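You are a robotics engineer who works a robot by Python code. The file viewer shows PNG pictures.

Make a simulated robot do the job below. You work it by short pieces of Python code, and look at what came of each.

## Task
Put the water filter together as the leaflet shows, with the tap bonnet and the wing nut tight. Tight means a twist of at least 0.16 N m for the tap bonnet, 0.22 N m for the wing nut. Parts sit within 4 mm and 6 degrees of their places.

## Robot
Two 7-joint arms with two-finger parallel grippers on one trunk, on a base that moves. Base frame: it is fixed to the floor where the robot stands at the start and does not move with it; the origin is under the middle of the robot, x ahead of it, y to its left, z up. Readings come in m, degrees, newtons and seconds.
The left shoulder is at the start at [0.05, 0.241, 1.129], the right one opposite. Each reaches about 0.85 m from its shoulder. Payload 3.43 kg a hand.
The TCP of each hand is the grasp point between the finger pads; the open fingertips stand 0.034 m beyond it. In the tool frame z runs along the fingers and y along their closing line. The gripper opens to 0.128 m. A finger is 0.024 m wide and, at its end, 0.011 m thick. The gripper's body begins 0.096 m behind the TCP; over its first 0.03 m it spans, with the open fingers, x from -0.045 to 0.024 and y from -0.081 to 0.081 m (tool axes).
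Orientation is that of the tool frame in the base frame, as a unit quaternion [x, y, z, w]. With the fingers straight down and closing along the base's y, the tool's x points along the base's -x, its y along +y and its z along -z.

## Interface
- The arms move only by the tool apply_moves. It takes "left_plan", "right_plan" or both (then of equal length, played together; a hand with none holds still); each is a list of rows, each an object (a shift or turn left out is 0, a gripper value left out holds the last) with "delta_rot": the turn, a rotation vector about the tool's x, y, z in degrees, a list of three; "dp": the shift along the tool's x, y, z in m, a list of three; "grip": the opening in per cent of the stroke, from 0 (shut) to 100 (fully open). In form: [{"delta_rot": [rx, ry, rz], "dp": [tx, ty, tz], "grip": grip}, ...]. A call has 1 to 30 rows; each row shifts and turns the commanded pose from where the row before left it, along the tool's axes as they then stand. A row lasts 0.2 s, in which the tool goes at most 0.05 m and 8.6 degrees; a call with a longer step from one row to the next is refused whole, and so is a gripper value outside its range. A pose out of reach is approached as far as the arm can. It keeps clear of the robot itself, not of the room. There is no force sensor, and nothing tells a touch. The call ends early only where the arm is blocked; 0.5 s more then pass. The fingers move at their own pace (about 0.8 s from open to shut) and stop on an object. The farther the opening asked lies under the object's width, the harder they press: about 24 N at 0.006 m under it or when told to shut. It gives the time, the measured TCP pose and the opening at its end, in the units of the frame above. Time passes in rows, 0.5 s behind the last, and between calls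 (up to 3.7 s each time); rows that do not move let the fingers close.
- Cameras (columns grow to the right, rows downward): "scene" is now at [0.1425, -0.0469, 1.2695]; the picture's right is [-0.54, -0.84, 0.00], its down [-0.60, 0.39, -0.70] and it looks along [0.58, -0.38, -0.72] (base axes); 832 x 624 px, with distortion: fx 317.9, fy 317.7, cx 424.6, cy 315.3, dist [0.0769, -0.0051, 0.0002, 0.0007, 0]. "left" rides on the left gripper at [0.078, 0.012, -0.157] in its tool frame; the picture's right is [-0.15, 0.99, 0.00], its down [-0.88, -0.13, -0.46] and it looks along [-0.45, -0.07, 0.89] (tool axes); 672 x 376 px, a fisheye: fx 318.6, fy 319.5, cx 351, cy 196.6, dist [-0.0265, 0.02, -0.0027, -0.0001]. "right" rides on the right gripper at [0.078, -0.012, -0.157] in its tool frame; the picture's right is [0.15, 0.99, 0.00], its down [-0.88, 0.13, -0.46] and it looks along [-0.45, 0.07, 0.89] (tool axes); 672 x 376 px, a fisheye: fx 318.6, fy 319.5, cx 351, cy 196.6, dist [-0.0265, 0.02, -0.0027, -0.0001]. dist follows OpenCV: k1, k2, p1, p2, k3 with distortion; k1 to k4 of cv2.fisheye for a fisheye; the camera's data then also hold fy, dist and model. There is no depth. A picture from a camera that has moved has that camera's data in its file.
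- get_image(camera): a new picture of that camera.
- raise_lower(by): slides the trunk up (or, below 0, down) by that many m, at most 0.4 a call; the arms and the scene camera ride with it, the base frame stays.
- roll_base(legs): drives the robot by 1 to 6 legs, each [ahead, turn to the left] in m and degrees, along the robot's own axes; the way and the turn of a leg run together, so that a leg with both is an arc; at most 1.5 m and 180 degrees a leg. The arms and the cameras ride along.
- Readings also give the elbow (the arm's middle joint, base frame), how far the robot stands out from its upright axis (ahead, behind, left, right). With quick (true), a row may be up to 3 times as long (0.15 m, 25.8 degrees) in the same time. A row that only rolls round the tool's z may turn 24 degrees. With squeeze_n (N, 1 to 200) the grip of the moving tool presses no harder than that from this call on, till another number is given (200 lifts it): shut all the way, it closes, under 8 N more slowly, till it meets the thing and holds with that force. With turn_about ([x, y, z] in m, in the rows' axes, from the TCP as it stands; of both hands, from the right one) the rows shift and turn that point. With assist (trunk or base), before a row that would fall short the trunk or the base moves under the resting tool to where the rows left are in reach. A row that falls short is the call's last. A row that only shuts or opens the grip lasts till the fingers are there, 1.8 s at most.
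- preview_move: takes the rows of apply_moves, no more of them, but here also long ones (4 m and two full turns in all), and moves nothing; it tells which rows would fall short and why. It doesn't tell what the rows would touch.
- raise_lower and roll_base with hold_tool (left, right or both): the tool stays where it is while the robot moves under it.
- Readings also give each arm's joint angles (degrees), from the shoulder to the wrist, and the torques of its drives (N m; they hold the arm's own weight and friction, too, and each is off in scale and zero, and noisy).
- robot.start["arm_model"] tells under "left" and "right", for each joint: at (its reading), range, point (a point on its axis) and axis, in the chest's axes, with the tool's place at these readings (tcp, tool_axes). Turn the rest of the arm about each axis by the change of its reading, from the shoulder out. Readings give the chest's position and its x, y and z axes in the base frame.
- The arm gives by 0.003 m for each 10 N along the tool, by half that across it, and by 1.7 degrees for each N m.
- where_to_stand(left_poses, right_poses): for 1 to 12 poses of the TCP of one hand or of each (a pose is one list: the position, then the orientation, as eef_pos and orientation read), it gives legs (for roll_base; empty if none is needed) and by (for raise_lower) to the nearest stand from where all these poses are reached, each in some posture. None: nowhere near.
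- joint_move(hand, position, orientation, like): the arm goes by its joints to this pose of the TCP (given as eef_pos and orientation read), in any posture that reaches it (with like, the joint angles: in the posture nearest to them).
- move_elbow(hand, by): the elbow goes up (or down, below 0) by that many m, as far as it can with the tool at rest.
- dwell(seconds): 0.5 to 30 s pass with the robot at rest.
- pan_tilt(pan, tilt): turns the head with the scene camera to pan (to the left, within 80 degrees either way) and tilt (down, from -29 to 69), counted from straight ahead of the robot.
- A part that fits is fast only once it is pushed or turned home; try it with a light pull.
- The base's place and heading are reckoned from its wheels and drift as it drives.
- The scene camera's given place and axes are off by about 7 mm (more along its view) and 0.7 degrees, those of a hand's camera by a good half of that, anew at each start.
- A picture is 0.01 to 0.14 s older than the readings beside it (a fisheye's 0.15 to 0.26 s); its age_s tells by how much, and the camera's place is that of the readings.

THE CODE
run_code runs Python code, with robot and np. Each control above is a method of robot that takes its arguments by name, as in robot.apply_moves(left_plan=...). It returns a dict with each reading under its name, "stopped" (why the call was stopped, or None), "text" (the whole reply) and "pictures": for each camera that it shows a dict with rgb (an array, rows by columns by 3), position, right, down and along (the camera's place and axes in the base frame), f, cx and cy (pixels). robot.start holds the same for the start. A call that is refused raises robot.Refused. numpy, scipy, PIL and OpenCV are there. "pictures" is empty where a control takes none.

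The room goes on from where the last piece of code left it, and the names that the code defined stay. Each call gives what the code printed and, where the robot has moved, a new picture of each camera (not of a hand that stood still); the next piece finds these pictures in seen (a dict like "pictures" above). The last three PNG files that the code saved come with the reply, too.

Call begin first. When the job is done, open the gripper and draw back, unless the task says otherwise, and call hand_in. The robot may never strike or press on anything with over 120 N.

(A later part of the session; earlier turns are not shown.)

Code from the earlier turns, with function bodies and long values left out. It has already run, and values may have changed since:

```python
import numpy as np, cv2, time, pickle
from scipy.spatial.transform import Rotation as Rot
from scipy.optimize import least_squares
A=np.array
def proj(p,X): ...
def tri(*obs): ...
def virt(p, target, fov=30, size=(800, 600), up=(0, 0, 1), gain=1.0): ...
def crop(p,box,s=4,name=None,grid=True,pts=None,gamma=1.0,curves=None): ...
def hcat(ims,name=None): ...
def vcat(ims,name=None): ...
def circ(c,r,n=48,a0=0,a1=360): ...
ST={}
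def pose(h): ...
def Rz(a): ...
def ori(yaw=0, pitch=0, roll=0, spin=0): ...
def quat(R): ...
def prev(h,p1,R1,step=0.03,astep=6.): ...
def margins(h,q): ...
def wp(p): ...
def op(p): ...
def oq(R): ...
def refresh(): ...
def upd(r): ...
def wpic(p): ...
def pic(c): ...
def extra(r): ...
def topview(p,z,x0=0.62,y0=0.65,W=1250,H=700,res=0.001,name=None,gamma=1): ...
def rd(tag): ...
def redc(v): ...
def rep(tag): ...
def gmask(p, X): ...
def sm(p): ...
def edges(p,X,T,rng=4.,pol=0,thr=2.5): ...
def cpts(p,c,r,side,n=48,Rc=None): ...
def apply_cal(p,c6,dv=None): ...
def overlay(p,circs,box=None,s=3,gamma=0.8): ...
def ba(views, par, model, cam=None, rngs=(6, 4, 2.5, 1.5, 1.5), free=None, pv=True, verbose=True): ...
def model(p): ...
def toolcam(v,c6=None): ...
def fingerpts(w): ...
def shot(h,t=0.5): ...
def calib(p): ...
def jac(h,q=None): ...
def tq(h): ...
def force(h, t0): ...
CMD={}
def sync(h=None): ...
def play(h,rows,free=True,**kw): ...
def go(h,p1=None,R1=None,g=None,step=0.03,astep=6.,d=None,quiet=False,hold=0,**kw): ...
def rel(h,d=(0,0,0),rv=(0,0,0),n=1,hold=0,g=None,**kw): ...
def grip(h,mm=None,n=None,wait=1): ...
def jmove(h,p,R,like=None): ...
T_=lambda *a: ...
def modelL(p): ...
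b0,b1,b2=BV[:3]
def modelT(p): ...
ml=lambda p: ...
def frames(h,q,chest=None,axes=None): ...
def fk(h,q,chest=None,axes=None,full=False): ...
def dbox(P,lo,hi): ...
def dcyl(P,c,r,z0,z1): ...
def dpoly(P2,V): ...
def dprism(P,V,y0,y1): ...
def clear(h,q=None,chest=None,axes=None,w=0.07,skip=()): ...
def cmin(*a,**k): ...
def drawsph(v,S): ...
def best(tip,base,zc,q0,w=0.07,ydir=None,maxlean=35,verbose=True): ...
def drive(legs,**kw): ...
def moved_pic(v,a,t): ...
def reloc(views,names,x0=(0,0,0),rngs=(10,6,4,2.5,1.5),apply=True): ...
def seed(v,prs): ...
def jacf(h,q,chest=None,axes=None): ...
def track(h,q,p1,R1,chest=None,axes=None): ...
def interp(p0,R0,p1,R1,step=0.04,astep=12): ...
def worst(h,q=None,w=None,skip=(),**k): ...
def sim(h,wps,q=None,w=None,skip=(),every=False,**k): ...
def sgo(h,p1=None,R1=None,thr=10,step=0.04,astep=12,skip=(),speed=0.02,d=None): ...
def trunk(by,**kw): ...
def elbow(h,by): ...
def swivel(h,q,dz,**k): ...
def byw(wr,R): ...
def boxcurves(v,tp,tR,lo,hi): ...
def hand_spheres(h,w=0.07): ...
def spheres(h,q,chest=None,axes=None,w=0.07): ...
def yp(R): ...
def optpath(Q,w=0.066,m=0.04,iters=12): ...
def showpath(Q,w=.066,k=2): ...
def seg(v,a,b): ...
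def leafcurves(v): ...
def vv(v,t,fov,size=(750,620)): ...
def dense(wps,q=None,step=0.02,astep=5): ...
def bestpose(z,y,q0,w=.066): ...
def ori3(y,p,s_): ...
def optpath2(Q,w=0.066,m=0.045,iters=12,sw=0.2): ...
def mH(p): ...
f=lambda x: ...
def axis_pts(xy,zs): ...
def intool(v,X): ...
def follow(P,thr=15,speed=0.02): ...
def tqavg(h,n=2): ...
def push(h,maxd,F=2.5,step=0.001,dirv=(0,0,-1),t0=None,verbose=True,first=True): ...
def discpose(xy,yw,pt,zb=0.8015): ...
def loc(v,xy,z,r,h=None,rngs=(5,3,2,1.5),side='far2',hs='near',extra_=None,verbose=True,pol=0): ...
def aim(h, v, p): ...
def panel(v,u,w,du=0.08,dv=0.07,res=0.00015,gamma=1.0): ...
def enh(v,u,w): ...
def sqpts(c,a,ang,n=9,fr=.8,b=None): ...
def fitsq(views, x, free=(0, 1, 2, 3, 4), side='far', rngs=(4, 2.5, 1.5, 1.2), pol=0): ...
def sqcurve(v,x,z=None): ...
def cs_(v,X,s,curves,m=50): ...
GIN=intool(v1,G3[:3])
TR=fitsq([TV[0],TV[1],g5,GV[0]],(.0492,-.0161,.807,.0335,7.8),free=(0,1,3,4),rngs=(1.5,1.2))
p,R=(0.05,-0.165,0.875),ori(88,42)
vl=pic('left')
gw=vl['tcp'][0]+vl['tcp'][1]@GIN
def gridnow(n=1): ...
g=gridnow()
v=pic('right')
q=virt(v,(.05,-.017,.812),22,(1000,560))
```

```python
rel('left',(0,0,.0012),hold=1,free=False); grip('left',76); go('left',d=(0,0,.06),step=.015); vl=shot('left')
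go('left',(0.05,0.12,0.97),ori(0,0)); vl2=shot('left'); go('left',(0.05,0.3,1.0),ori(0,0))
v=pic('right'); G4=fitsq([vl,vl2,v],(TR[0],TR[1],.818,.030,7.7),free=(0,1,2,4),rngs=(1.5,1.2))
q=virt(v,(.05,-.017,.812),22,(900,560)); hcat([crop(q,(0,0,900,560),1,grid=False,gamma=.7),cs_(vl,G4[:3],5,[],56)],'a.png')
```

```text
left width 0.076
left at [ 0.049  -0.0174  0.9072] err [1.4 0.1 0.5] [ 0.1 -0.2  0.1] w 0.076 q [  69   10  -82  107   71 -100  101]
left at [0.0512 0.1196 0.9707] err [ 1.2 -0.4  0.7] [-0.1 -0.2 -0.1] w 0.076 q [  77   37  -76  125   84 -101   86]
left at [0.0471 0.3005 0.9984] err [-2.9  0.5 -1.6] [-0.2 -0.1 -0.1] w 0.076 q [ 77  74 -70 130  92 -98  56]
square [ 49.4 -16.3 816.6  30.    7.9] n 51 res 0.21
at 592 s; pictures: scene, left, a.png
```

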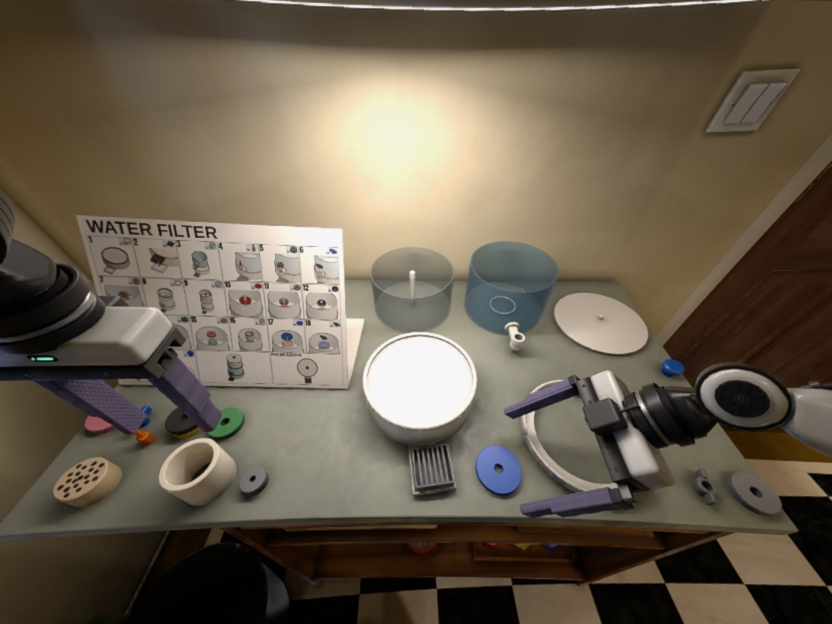

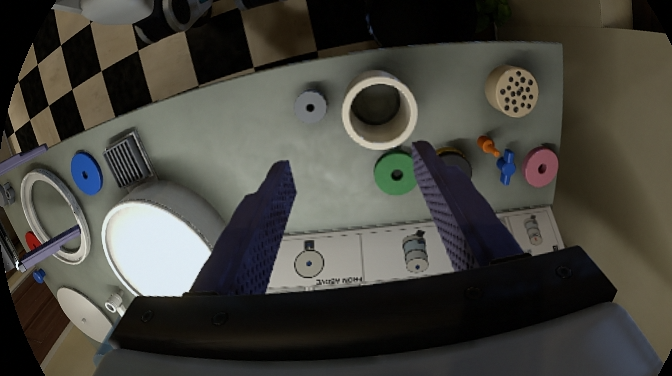

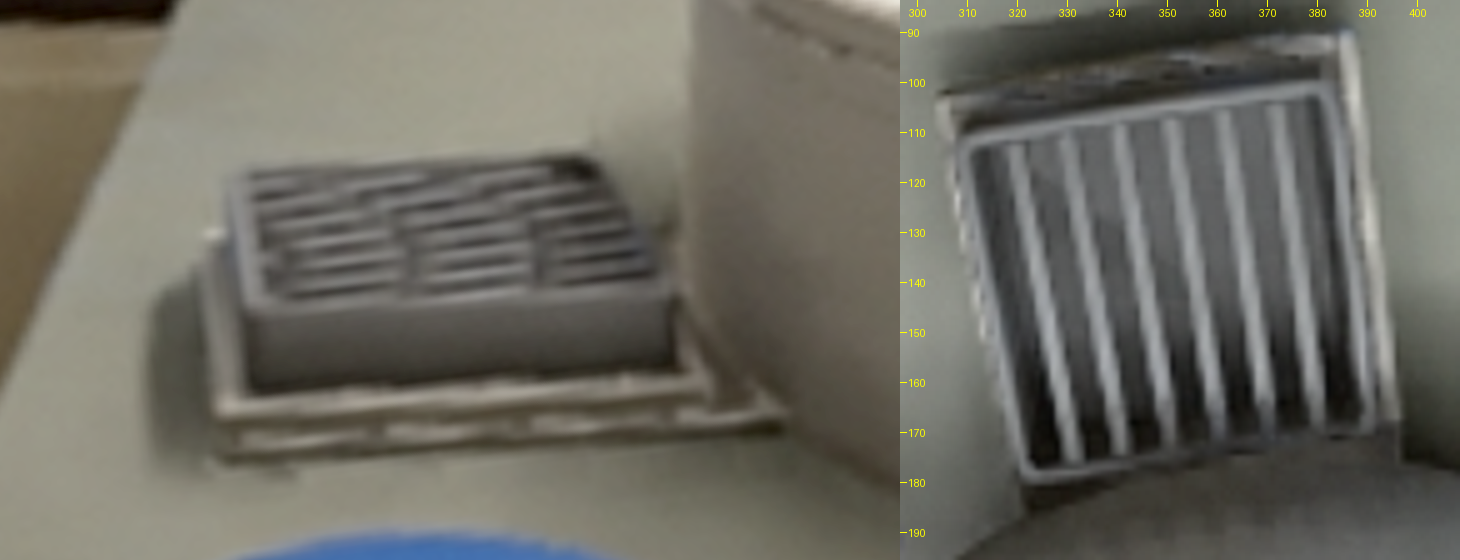

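```python
go('right',(0.08,-0.22,0.98),ori(60,20))
go('right',(0.20,-0.10,0.97),ori(70,10)); KV=[shot('right')]
go('right',(0.28,-0.21,1.0),ori(75,0)); KV.append(shot('right'))
go('right',(0.27,-0.21,0.99),ori(0,10)); KV.append(shot('right'))
go('right',(0.24,-0.24,0.91),ori(20,30)); KV.append(shot('right'))
tapc=A([.287,-.2134,.859])
vcat([hcat([cs_(v,tapc,5,[],38) for v in KV]),hcat([crop(KV[0],(250,130,600,300),3),virt(KV[3],(.3,-.21,.84),22,(500,510))['rgb']])],'a.png')
```

```text
right at [ 0.0803 -0.2187  0.9812] err [0.3 1.3 1.2] [-0.1  0.1 -0.1] w 0.1278 q [ 65  72 -63 132  87 -77  -2]
right at [ 0.1986 -0.0961  0.9694] err [-1.4  3.9 -0.6] [0.  0.2 0.2] w 0.1278 q [ 76  31 -72  96  81 -91  -9]
right at [ 0.2793 -0.2087  1.0009] err [-0.7  1.3  0.9] [ 0.3 -0.  -0.1] w 0.1278 q [  84   30  -73   70   81 -101  -37]
right at [ 0.2708 -0.2125  0.9896] err [ 0.8 -2.5 -0.4] [ 0.2 -0.3 -0. ] w 0.1278 q [ 79  37 -70  87  73 -95  46]
right at [ 0.2396 -0.2399  0.9091] err [-0.4  0.1 -0.9] [-0.2  0.  -0.2] w 0.1278 q [ 61  58 -72 110  58 -63  33]
at 605 s; pictures: scene, right, a.png
```

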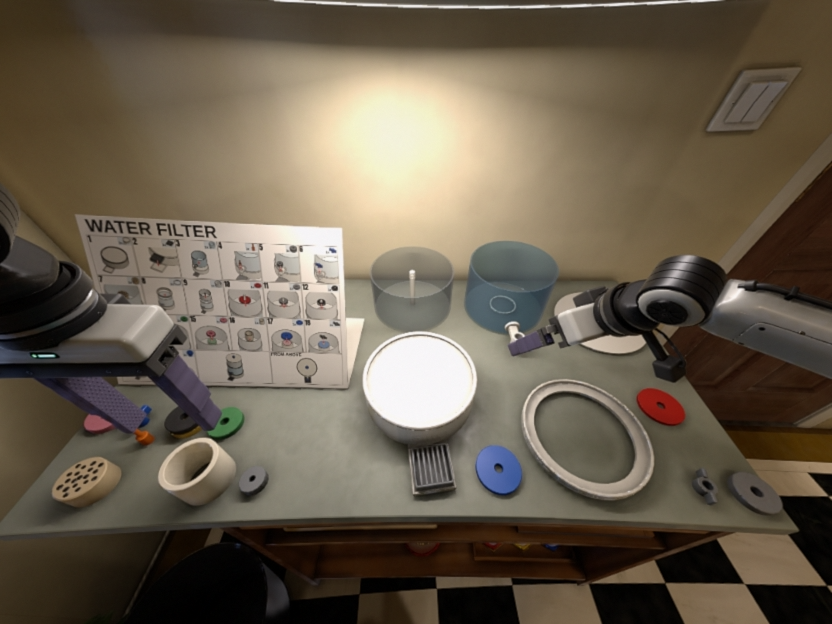

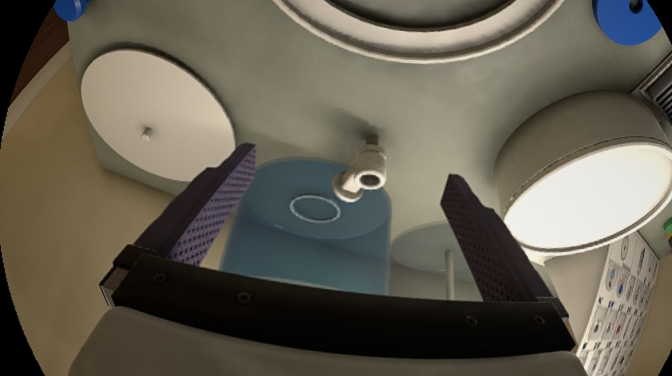

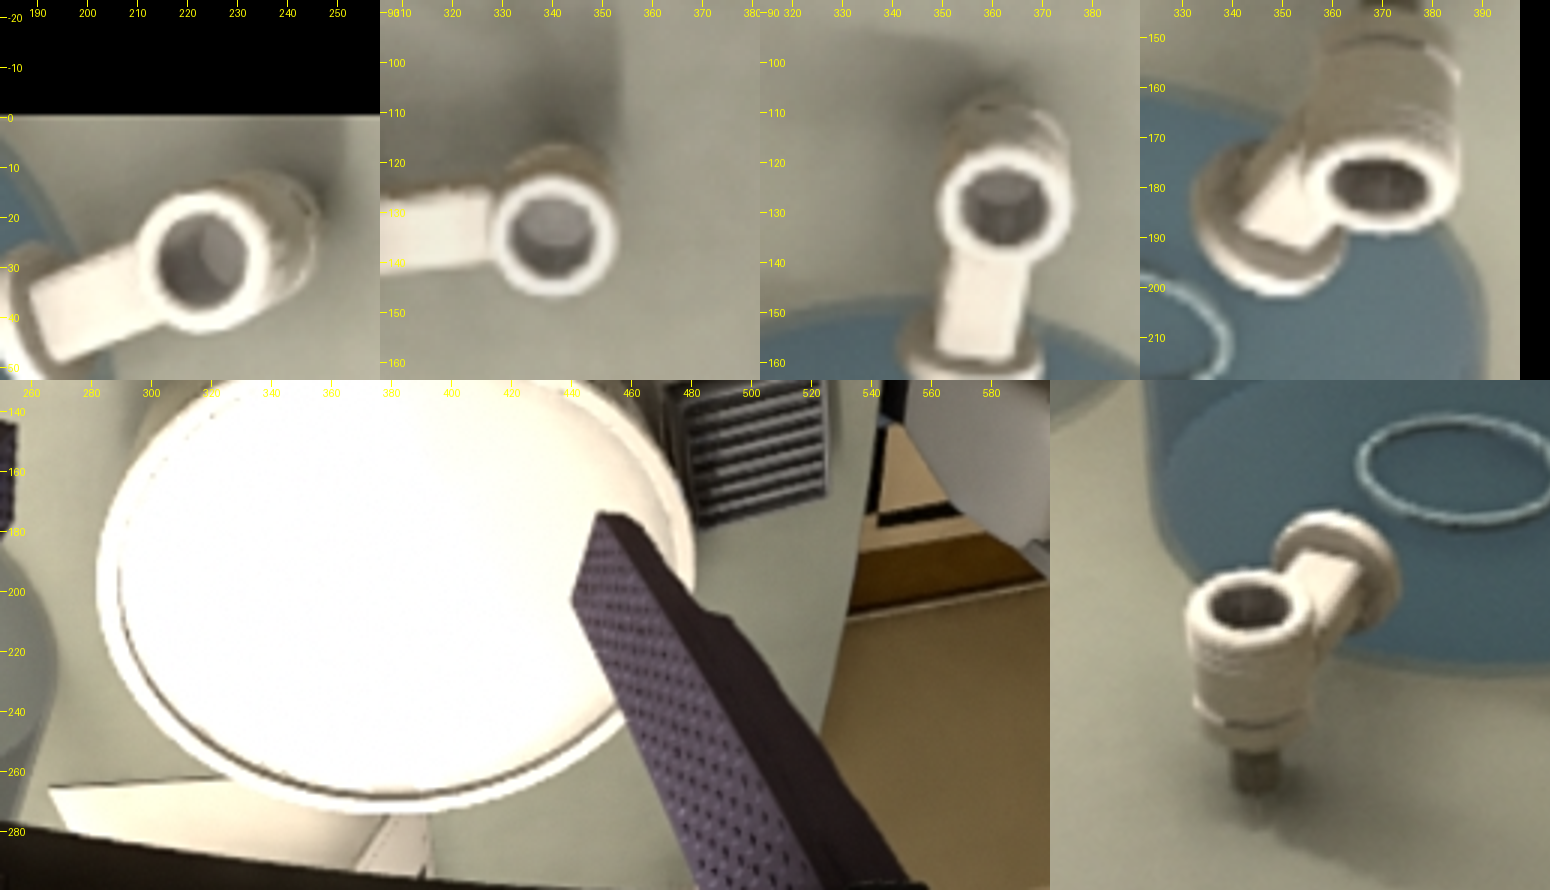

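```python
t_=tri((KV[0],(223,28.7)),(KV[1],(340,134.5)),(KV[2],(362.3,129)),(KV[3],(369.5,179.5))); print(t_)
pK=dict(tx=t_[0][0],ty=t_[0][1],tz=t_[0][2],ti=.0085,to=.0125,bx=.4375,by=-.2034,bz=.9295,br=.0945,sx=.1902,sy=.0021,sz=.8634,sr=.1022,si=.0965,siz=.862,fz=.857,fr=.0965)
def mK(p): return [((p['tx'],p['ty'],p['tz']),p['ti'],'all'),((p['tx'],p['ty'],p['tz']),p['to'],'far2'),((p['bx'],p['by'],p['bz']),p['br'],'far2'),((p['bx'],p['by'],.8015),p['br'],'near2'),
                   ((p['sx'],p['sy'],p['sz']),p['sr'],'far2'),((p['sx'],p['sy'],p['siz']),p['si'],lambda X,u,f:f<-.25,1),((p['sx'],p['sy'],p['fz']),p['fr'],lambda X,u,f:f<-.25,-1)]
pK,_,vs=ba(KV+[b0,b1],pK,mK,rngs=(2.5,1.5,1.2))
TAPANG=np.degrees(np.arctan2(pK['by']-pK['ty'],pK['bx']-pK['tx'])); print('tap angle',TAPANG,'dist',np.hypot(pK['by']-pK['ty'],pK['bx']-pK['tx']))
vcat([overlay(vs[0],[m[:2] for m in mK(pK)],(270,150,500,285),5),overlay(vs[2],[m[:2] for m in mK(pK)],(230,100,520,290),4)],'a.png')
C=A([pK['bx'],pK['by'],0]); u=Rz(TAPANG)@[1,0,0]
pg=C-u*.093+[0,0,.912]; Rg=ori(90+TAPANG,0)
sim('right',[(A([.28,-.21,1.0]),ori(75,0)),(pg+[0,0,.07],Rg),(pg,Rg),(pg+[0,0,.085],Rg),(A([.098,-.01,.997]),ori(97.8,0))],w=.03,skip=('tank',))
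```

```text
(array([ 0.2929, -0.2019,  0.849 ]), [1.0, 0.5, 0.6, 0.4])
tx=293.4(0.4) ty=-202.2(0.3) tz=849.4(0.5) ti=8.6(0.1) to=12.8(0.2) bx=435.7(0.5) by=-201.3(0.3) bz=929.7(0.6) br=94.9(0.3) sx=189.3(0.3) sy=2.1(0.7) sz=863.3(0.6) sr=102.7(0.3) si=96.4(0.5) siz=856.2(0.6) fz=861.6(0.6) fr=96.2(0.4)
resid {0: (120, 0.17), 1: (51, 0.18), 2: (96, 0.1), 3: (144, 0.13), 4: (142, 0.16), 5: (135, 0.19), 6: (127, 0.08)}
view noise [0.49 0.61 0.3 ] [0.01 0.01 0.01]
tap angle 0.33565096553020773 dist 0.1423361070757511
sim [ 0.28 -0.21  1.  ] min (47, 'shelf', 9) end (47, 'shelf', 9) err 0 [ 86.  30. -77.  70.  83. -99. -37.] el [ 0.04 -0.38  1.19]
sim [ 0.343 -0.202  0.982] min (50, 'shelf', 9) end (64, 'shelf', 9) err 0 [ 88.  16. -79.  41.  81. -95. -66.] el [ 0.06 -0.31  1.2 ]
sim [ 0.343 -0.202  0.912] min (81, 'shelf', 9) end (123, 'wall', 20) err 0 [ 81.  15. -81.  39.  79. -88. -67.] el [ 0.06 -0.3   1.16]
sim [ 0.343 -0.202  0.997] min (49, 'shelf', 9) end (49, 'shelf', 9) err 0 [ 89.  16. -79.  40.  81. -96. -66.] el [ 0.06 -0.3   1.2 ]
sim [ 0.098 -0.01   0.997] min (49, 'shelf', 9) end (98, 'stand', 53) err 0 [  84.   15.  -78.  103.   86. -101.  -11.] el [ 0.06 -0.3   1.18]
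at 605 s; pictures: a.png
```

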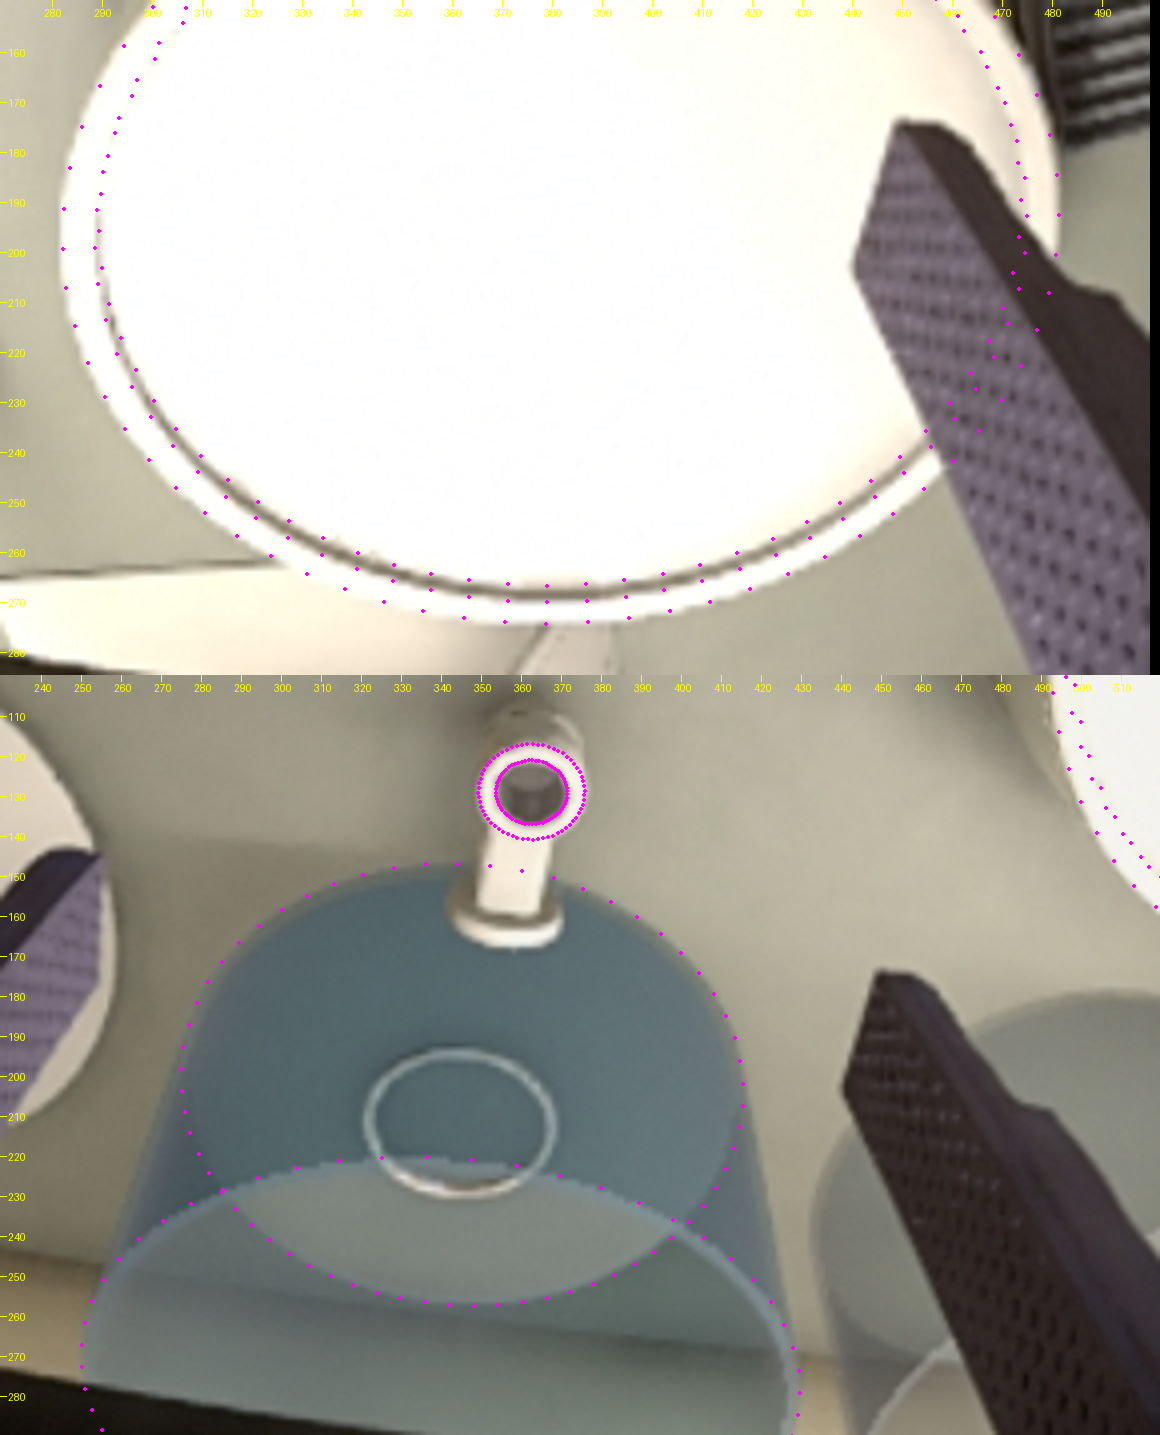

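```python
TK=A([pK['bx'],pK['by']]); pg=C-u*.0935+[0,0,.899]
go('right',(0.25,-0.22,0.99),ori(40,10),g=34)
sgo('right',pg+[0,0,.082],Rg,skip=('tank',),step=.06,astep=20); v=shot('right')
def loctank(v,xy,z0=.801,h=.1287):
    return loc(v,xy,z0+h,.0949,side='far2',extra_=[(z0,.0949,'near2')],rngs=(3,2,1.5))
xy=loctank(v,TK); pg=A([*xy,0])-u*.0935+[0,0,.899]
go('right',aim('right',v,pg+[0,0,.03]),Rg,step=.012); v=shot('right'); xy=loctank(v,xy); pg=A([*xy,0])-u*.0935+[0,0,.899]
go('right',aim('right',v,pg),Rg,step=.012); v=shot('right'); xy=loctank(v,xy); print(intool(v,(*xy,.9297))*1000)
overlay(v,[((*xy,.9297),.0949),((*xy,.801),.0949)],(60,0,480,300),3).save('a.png'); T0=tqavg('right',3)
```

```text
right at [ 0.2497 -0.2205  0.9914] err [-0.3 -0.5  1.4] [-0.2  0.2  0.1] w 0.08 q [ 80  44 -72  90  82 -91   4]
right at [ 0.3411 -0.2011  0.982 ] min (64, 'shelf', 7) end (65, 'shelf', 9) q [ 87  16 -78  41  79 -96 -66] el [ 0.06 -0.3   1.19]
loc [ 435.2 -201.2] shift [-0.5  0.1] n 60 res 0.09
right at [ 0.3423 -0.2005  0.93  ] err [1.2 0.5 0.3] [-0.2  0.1  0. ] w 0.0337 q [ 84  16 -81  40  81 -90 -66]
loc [ 433.7 -200.3] shift [-1.5  0.9] n 47 res 0.06
right at [ 0.3408 -0.2014  0.8982] err [ 0.8 -0.4 -2. ] [-0.2  0.1  0.1] w 0.0337 q [ 81  15 -81  39  79 -87 -67]
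loc [ 434.4 -201.2] shift [ 0.6 -0.9] n 40 res 0.11
[  0.0089 -93.4721 -32.0806]
at 615 s; pictures: scene, right, a.png
```

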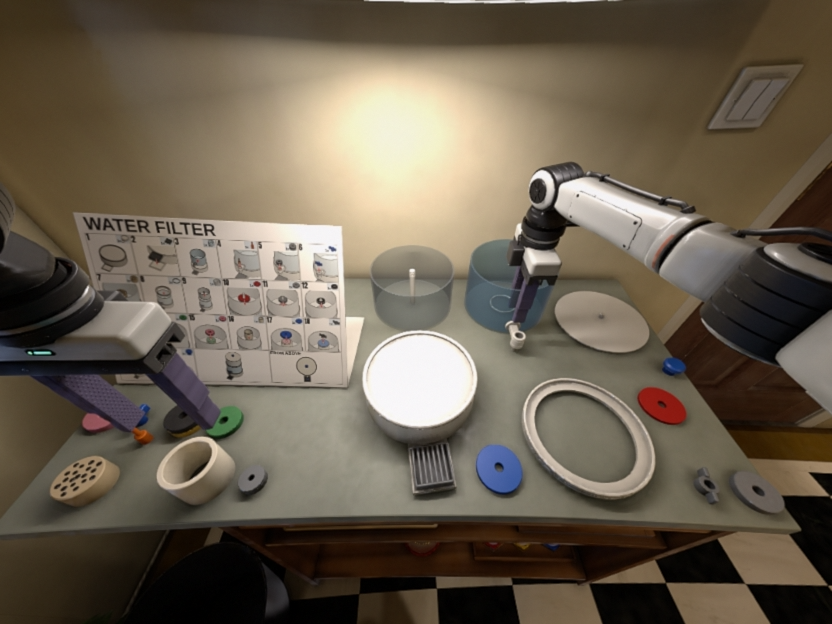

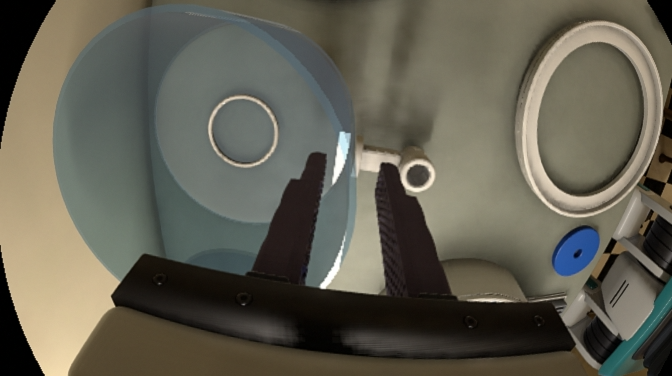

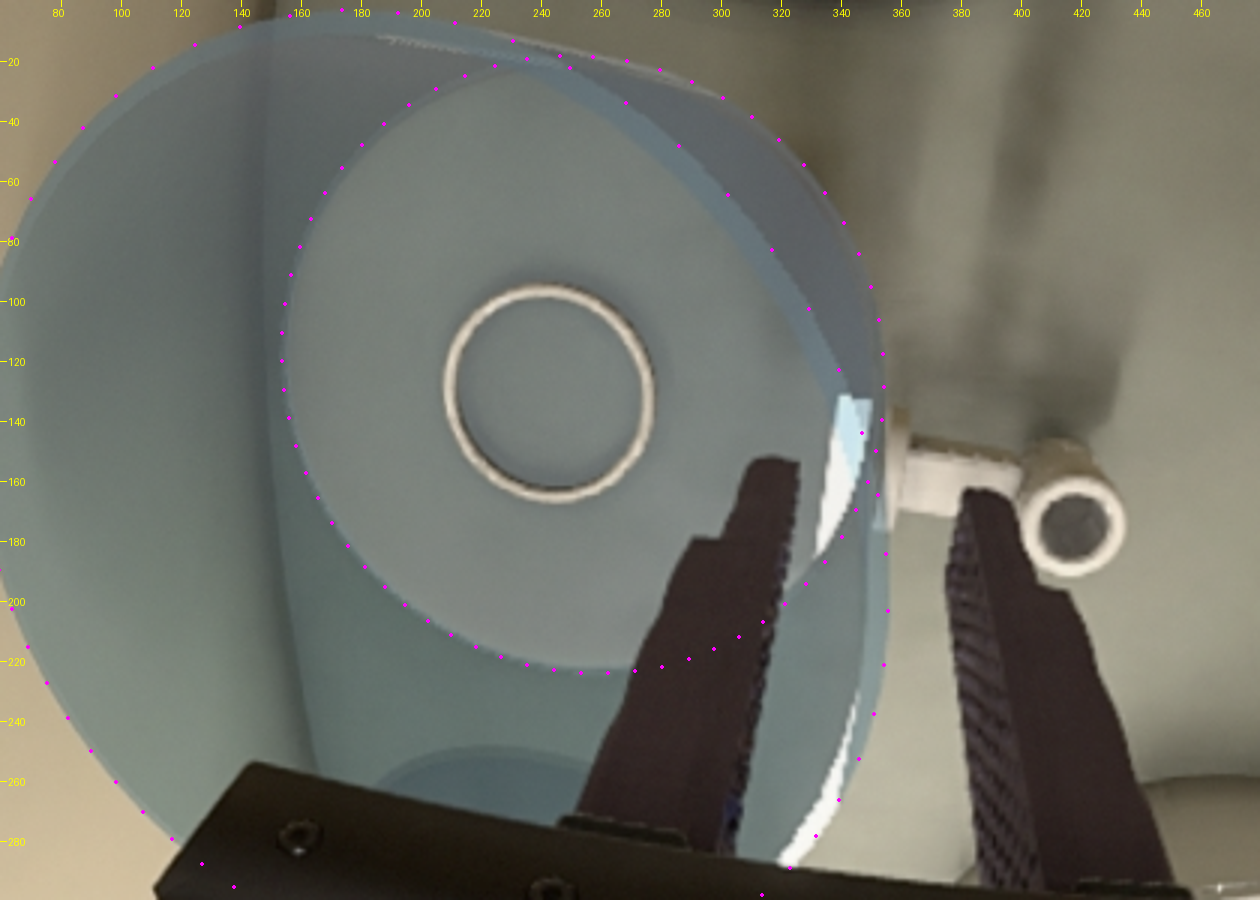

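```python
lib17=r'''
def fitrigid(views,circs,p0,R0,rngs=(4,2.5,1.5,1.2),free=(0,1,2,3,4),verbose=True,prior=(.05,.05,.05,.05,.05,.05)):
    # circs: (centre in object frame, r, side[,pol]); pose p0,R0 in the frame of the views
    x=np.zeros(6); free=list(free); p0=A(p0,float)
    P=lambda x:(p0+x[:3]/1000,Rot.from_rotvec(np.radians(x[3:])).as_matrix()@R0)
    for rng in rngs:
        p,R=P(x); ob=[]
        for v in views:
            U=[];E=[];N=[];K=[]
            for j,c in enumerate(circs):
                u,X,T=cpts(v,p+R@A(c[0],float),c[1],c[2],n=int(np.clip(c[1]*1500,32,120)),Rc=R)
                if len(u)==0: continue
                e,n,ok=edges(v,X,T,rng,c[3] if len(c)>3 else 0); U.append(A(c[0])+c[1]*u[ok]); E.append(e[ok]); N.append(n[ok]); K+=[j]*ok.sum()
            if K: ob.append((v,np.vstack(U),np.vstack(E),np.vstack(N),A(K)))
        def res(y):
            z=x.copy(); z[free]=y; p,R=P(z)
            return np.r_[np.concatenate([((proj(v,p+U@R.T).reshape(-1,2)-E)*N).sum(1) for v,U,E,N,K in ob]),y*A(prior)[free]]
        s=least_squares(res,x[free],loss='cauchy',f_scale=max(.4,rng/4),x_scale=1.,diff_step=None); x[free]=s.x
    K=np.concatenate([o[4] for o in ob]); r=s.fun[:len(K)]; p,R=P(x)
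    if verbose: print('rigid p',(p*1000).round(1),'axis',np.degrees(R[:2,2]).round(2),'dx',x.round(1),'sd',(0.3*np.sqrt(np.diag(np.linalg.pinv(s.jac.T@s.jac)))).round(2),{int(j):(int((K==j).sum()),round(float(np.median(np.abs(r[K==j]))),2)) for j in np.unique(K)})
    return p,R
def ovrigid(v,circs,p,R,box,s=3,gamma=.8):
    return crop(v,box,s,gamma=gamma,pts=np.vstack([proj(v,p+(circ(c[0],c[1],int(np.clip(c[1]*1200,20,90))))@R.T) for c in circs]))
def tohand(v,p,R): return v['tcp'][1].T@(p-v['tcp'][0]),v['tcp'][1].T@R
def fromhand(T,H): return T[0]+T[1]@H[0],T[1]@H[1]
def handfor(H,p,R):
    Rt=R@H[1].T; return A(p)-Rt@H[0],Rt
'''
open('lib17.py','w').write(lib17); exec(lib17)
TANK=[((0,0,.1287),.0949,'far2'),((0,0,0),.0949,'near2'),((-.1423,0,.0484),.0086,'all'),((-.1423,0,.0484),.0128,'far2'),((0,0,.007),.0315,'far2'),((0,0,.1287),.0949,'near2')]
grip('right',8,n=200); grip('right',0,wait=2); v1=shot('right')
po,Ro=fitrigid([v1],TANK,(*xy,.801),Rz(TAPANG),free=(0,1,2,3,4,5)); H0=tohand(v1,po,Ro)
go('right',d=(0,0,.016),step=.004,free=False); v2=shot('right'); print('force',force('right',T0),ST['right_width'])
po,Ro=fitrigid([v2],TANK,*fromhand(v2['tcp'],H0),free=(0,1,2,3,4,5),rngs=(6,4,2.5,1.5,1.2)); HT=tohand(v2,po,Ro)
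ovrigid(v2,TANK,po,Ro,(40,0,480,300)).save('a.png')
```

```text
right width 0.0075
right width 0.0039
rigid p [ 435.7 -200.6  801.1] axis [-0.07 -0.23] dx [ 1.3  0.6  0.1  0.2 -0.1  0.3] sd [0.05 0.09 0.06 0.05 0.04 0.04] {0: (36, 0.08), 2: (29, 0.17), 3: (15, 0.07), 4: (25, 0.1), 5: (15, 0.19)}
right at [ 0.3387 -0.201   0.9151] err [-1.5  0.1 -0.5] [0.2 0.3 0.1] w 0.0039 q [ 82  16 -81  41  80 -89 -66]
force [1.4297 0.7863 2.6906] 0.0039
rigid p [ 434.4 -200.6  818.9] axis [-0.27 -0.52] dx [-0.  0. -0.  0.  0.  0.] sd [0.05 0.09 0.06 0.05 0.04 0.04] {0: (36, 0.09), 2: (31, 0.16), 3: (15, 0.07), 4: (25, 0.11), 5: (15, 0.18)}
at 619 s; pictures: scene, right, a.png
```

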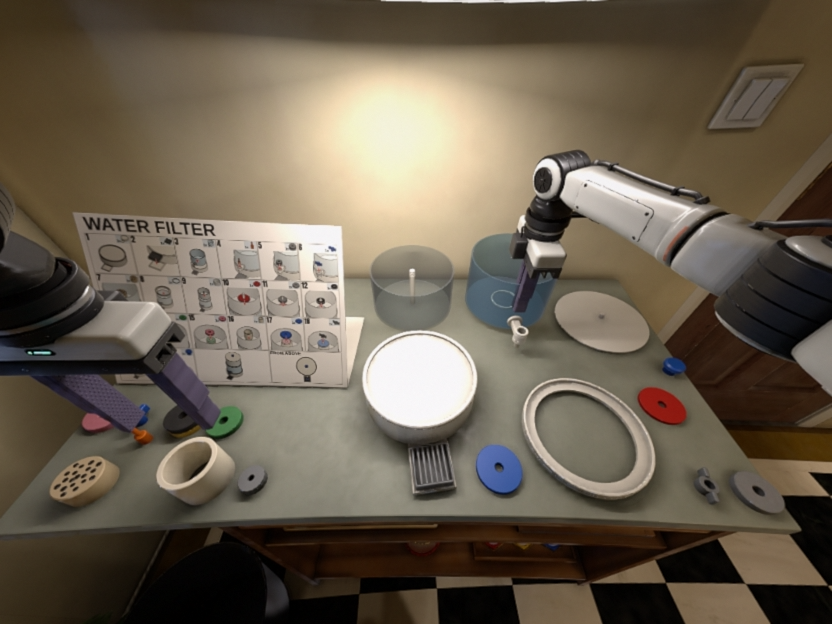

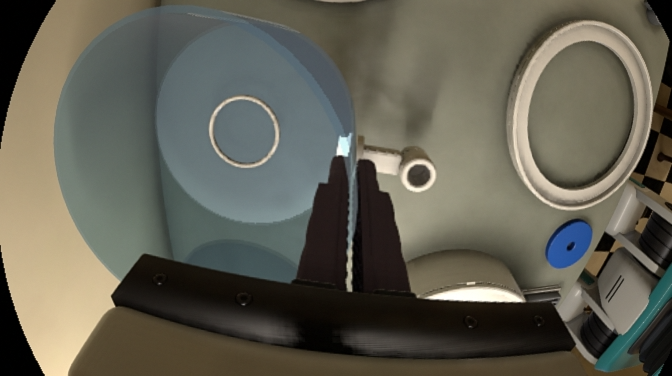

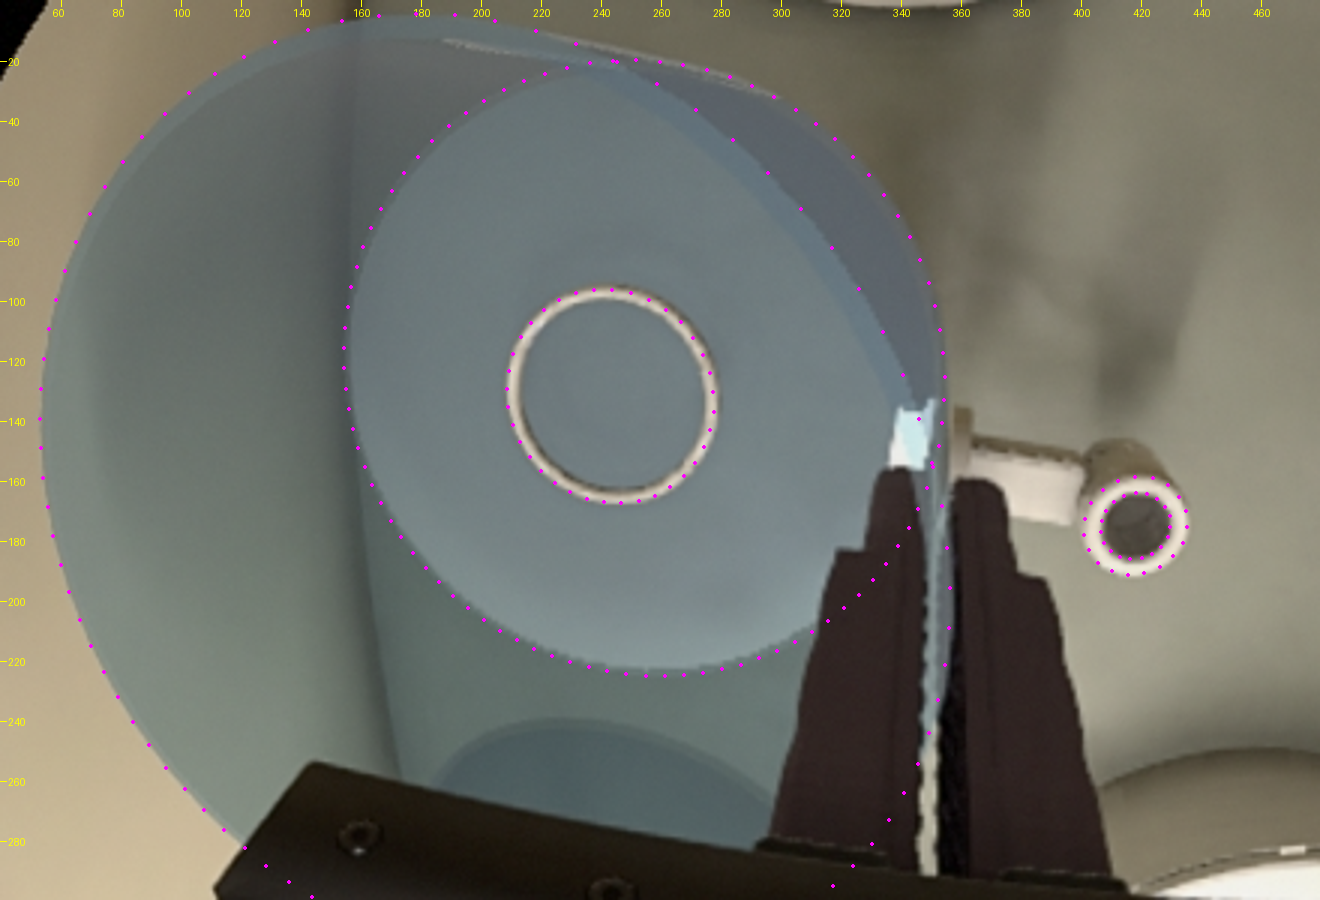

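```python
SC=A([.1897,.0021]); ANG=7.7
def objgo(h,H,p,R,**k):
    pt,Rt=handfor(H,p,R); return go(h,pt,Rt,**k)
objgo('right',HT,(.432,-.201,.882),Rz(1),step=.012)
objgo('right',HT,(.24,-.18,.882),Rz(5),step=.02)
objgo('right',HT,(*SC,.880),Rz(ANG),step=.02); v=shot('right')
go('left',(0.08,0.20,0.93),ori(-60,25),g=128); vl=shot('left')
po,Ro=fitrigid([v],TANK,*fromhand(v['tcp'],HT),free=(0,1,2,3,4,5)); HT=tohand(v,po,Ro); print('ang',np.degrees(np.arctan2(Ro[1,0],Ro[0,0])))
STAND=[((0,0,.8633),.1027,'far2')]
crop(v,(40,0,480,300),3,'a.png',gamma=.9,pts=proj(v,circ((*SC,.8633),.1027,90)))
```

```text
right at [ 0.3409 -0.204   0.9795] err [ 2.1 -1.2 -0.1] [ 0.1  0.  -0.2] w 0.0039 q [ 87  17 -78  42  80 -96 -66]
right at [ 0.1463 -0.1889  0.9809] err [-0.9 -0.6  1.3] [ 0.3 -0.1 -0.1] w 0.0039 q [ 80  44 -76 108  85 -99 -32]
right at [ 0.098  -0.0115  0.9796] err [ 0.6 -0.9  2. ] [ 0.1 -0.2 -0. ] w 0.0039 q [ 82  15 -80 103  84 -99 -11]
left at [0.0796 0.1984 0.9308] err [-0.4 -1.6  0.8] [ 0.4  0.1 -0.1] w 0.1281 q [ 62  72 -73 133  78 -63  -1]
rigid p [191.3  -1.9 879.5] axis [-0.02  1.14] dx [-0.1 -2.7 -1.6 -1.2  0.1 -0.8] sd [0.07 0.17 0.12 0.09 0.07 0.06] {0: (27, 0.33), 1: (3, 1.12), 2: (32, 0.16), 3: (15, 0.31), 4: (21, 0.4), 5: (16, 0.24)}
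ang 6.9712744259913535
at 630 s; pictures: scene, right, left, a.png
```

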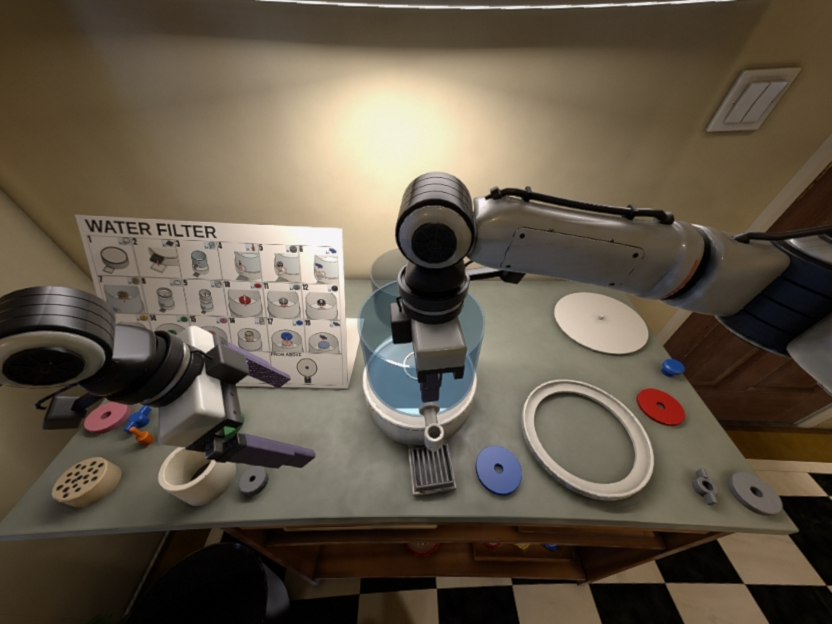

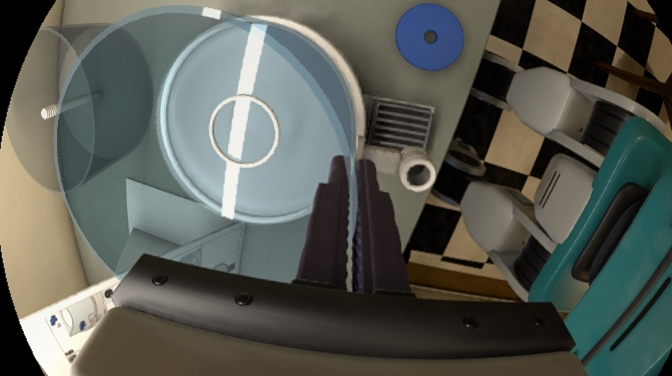

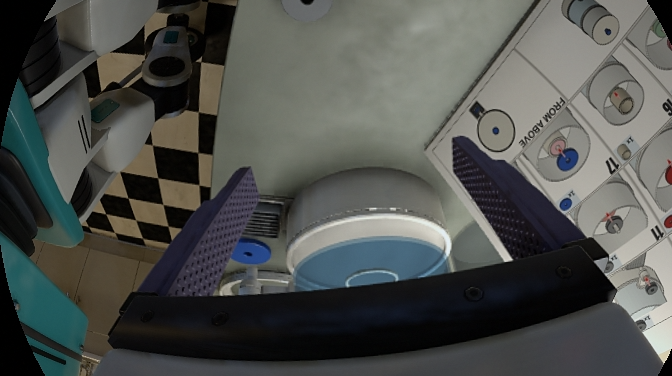

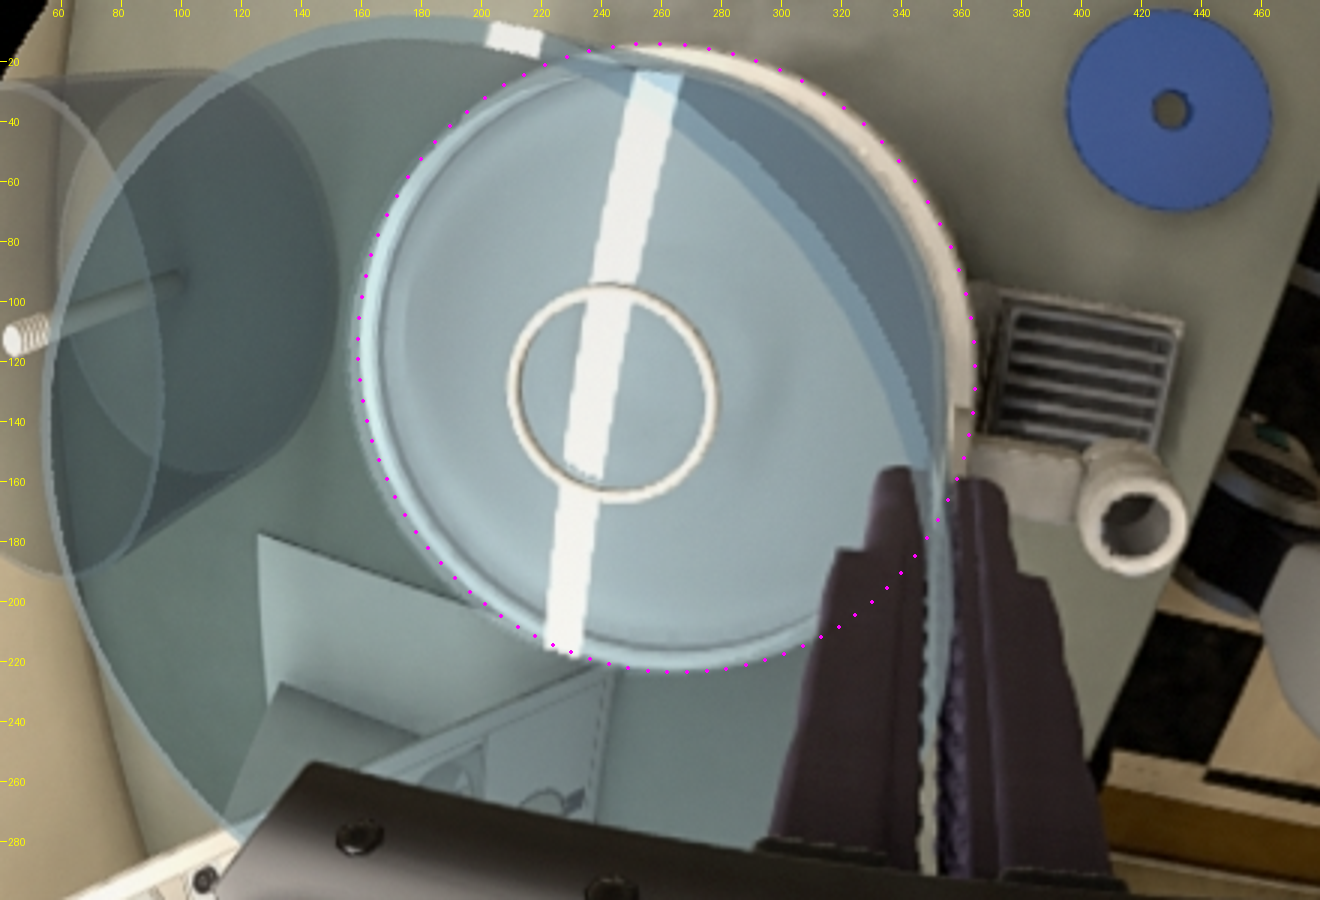

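```python
HT=H0
def objnow(h,H,v=None):
    v=shot(h) if v is None else v; p,R=fromhand(v['tcp'],H); return v,p,R
def standloc(v): return loc(v,SC,.8633,.1027,side='all',rngs=(2.5,1.5),pol=-1)
for z in(.869,.8665):
    v,p,R=objnow('right',HT); sc=standloc(v); print('tank',(p*1000).round(1),np.degrees(R[:2,2]).round(2),'off',((p[:2]-sc)*1000).round(1))
    pt,Rt=handfor(HT,(*sc,z),Rz(ANG)); go('right',aim('right',v,pt),Rt@v['tcp'][1].T@CMD['right'][1],step=.005,free=False,hold=1)
v,p,R=objnow('right',HT); sc=standloc(v); print('tank',(p*1000).round(1),np.degrees(R[:2,2]).round(2),'off',((p[:2]-sc)*1000).round(1))
vl=pic('left'); q=virt(vl,(.18,.03,.865),50,(1300,560))
vcat([crop(v,(130,0,400,240),3,gamma=.9,pts=proj(v,circ((*sc,.8633),.1027,90))),crop(q,(0,0,1300,560),1,grid=False)],'a.png')
```

```text
loc [196.4   2.1] shift [ 6.7 -0. ] n 9 res 0.18
tank [191.6   0.7 881.2] [-0.12 -0.02] off [-4.8 -1.3]
right at [ 0.1003 -0.0084  0.9664] err [-2.3  1.   0.2] [ 0.2 -0.2  0.1] w 0.0039 q [ 81  15 -81 102  83 -98 -12]
loc [189.7   0.8] shift [-0.  -1.3] n 4 res 0.22
tank [194.1   2.7 869.7] [-0.15 -0.1 ] off [4.4 1.9]
right at [ 0.097  -0.0112  0.9638] err [-1.4 -0.3  0.6] [ 0.1 -0.1  0.2] w 0.0039 q [ 81  16 -82 103  83 -98 -11]
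loc [186.   -0.6] shift [-3.7 -2.7] n 40 res 0.41
tank [189.6   3.4 866.4] [ 0.04 -0.06] off [3.6 4. ]
at 633 s; pictures: scene, right, a.png
```

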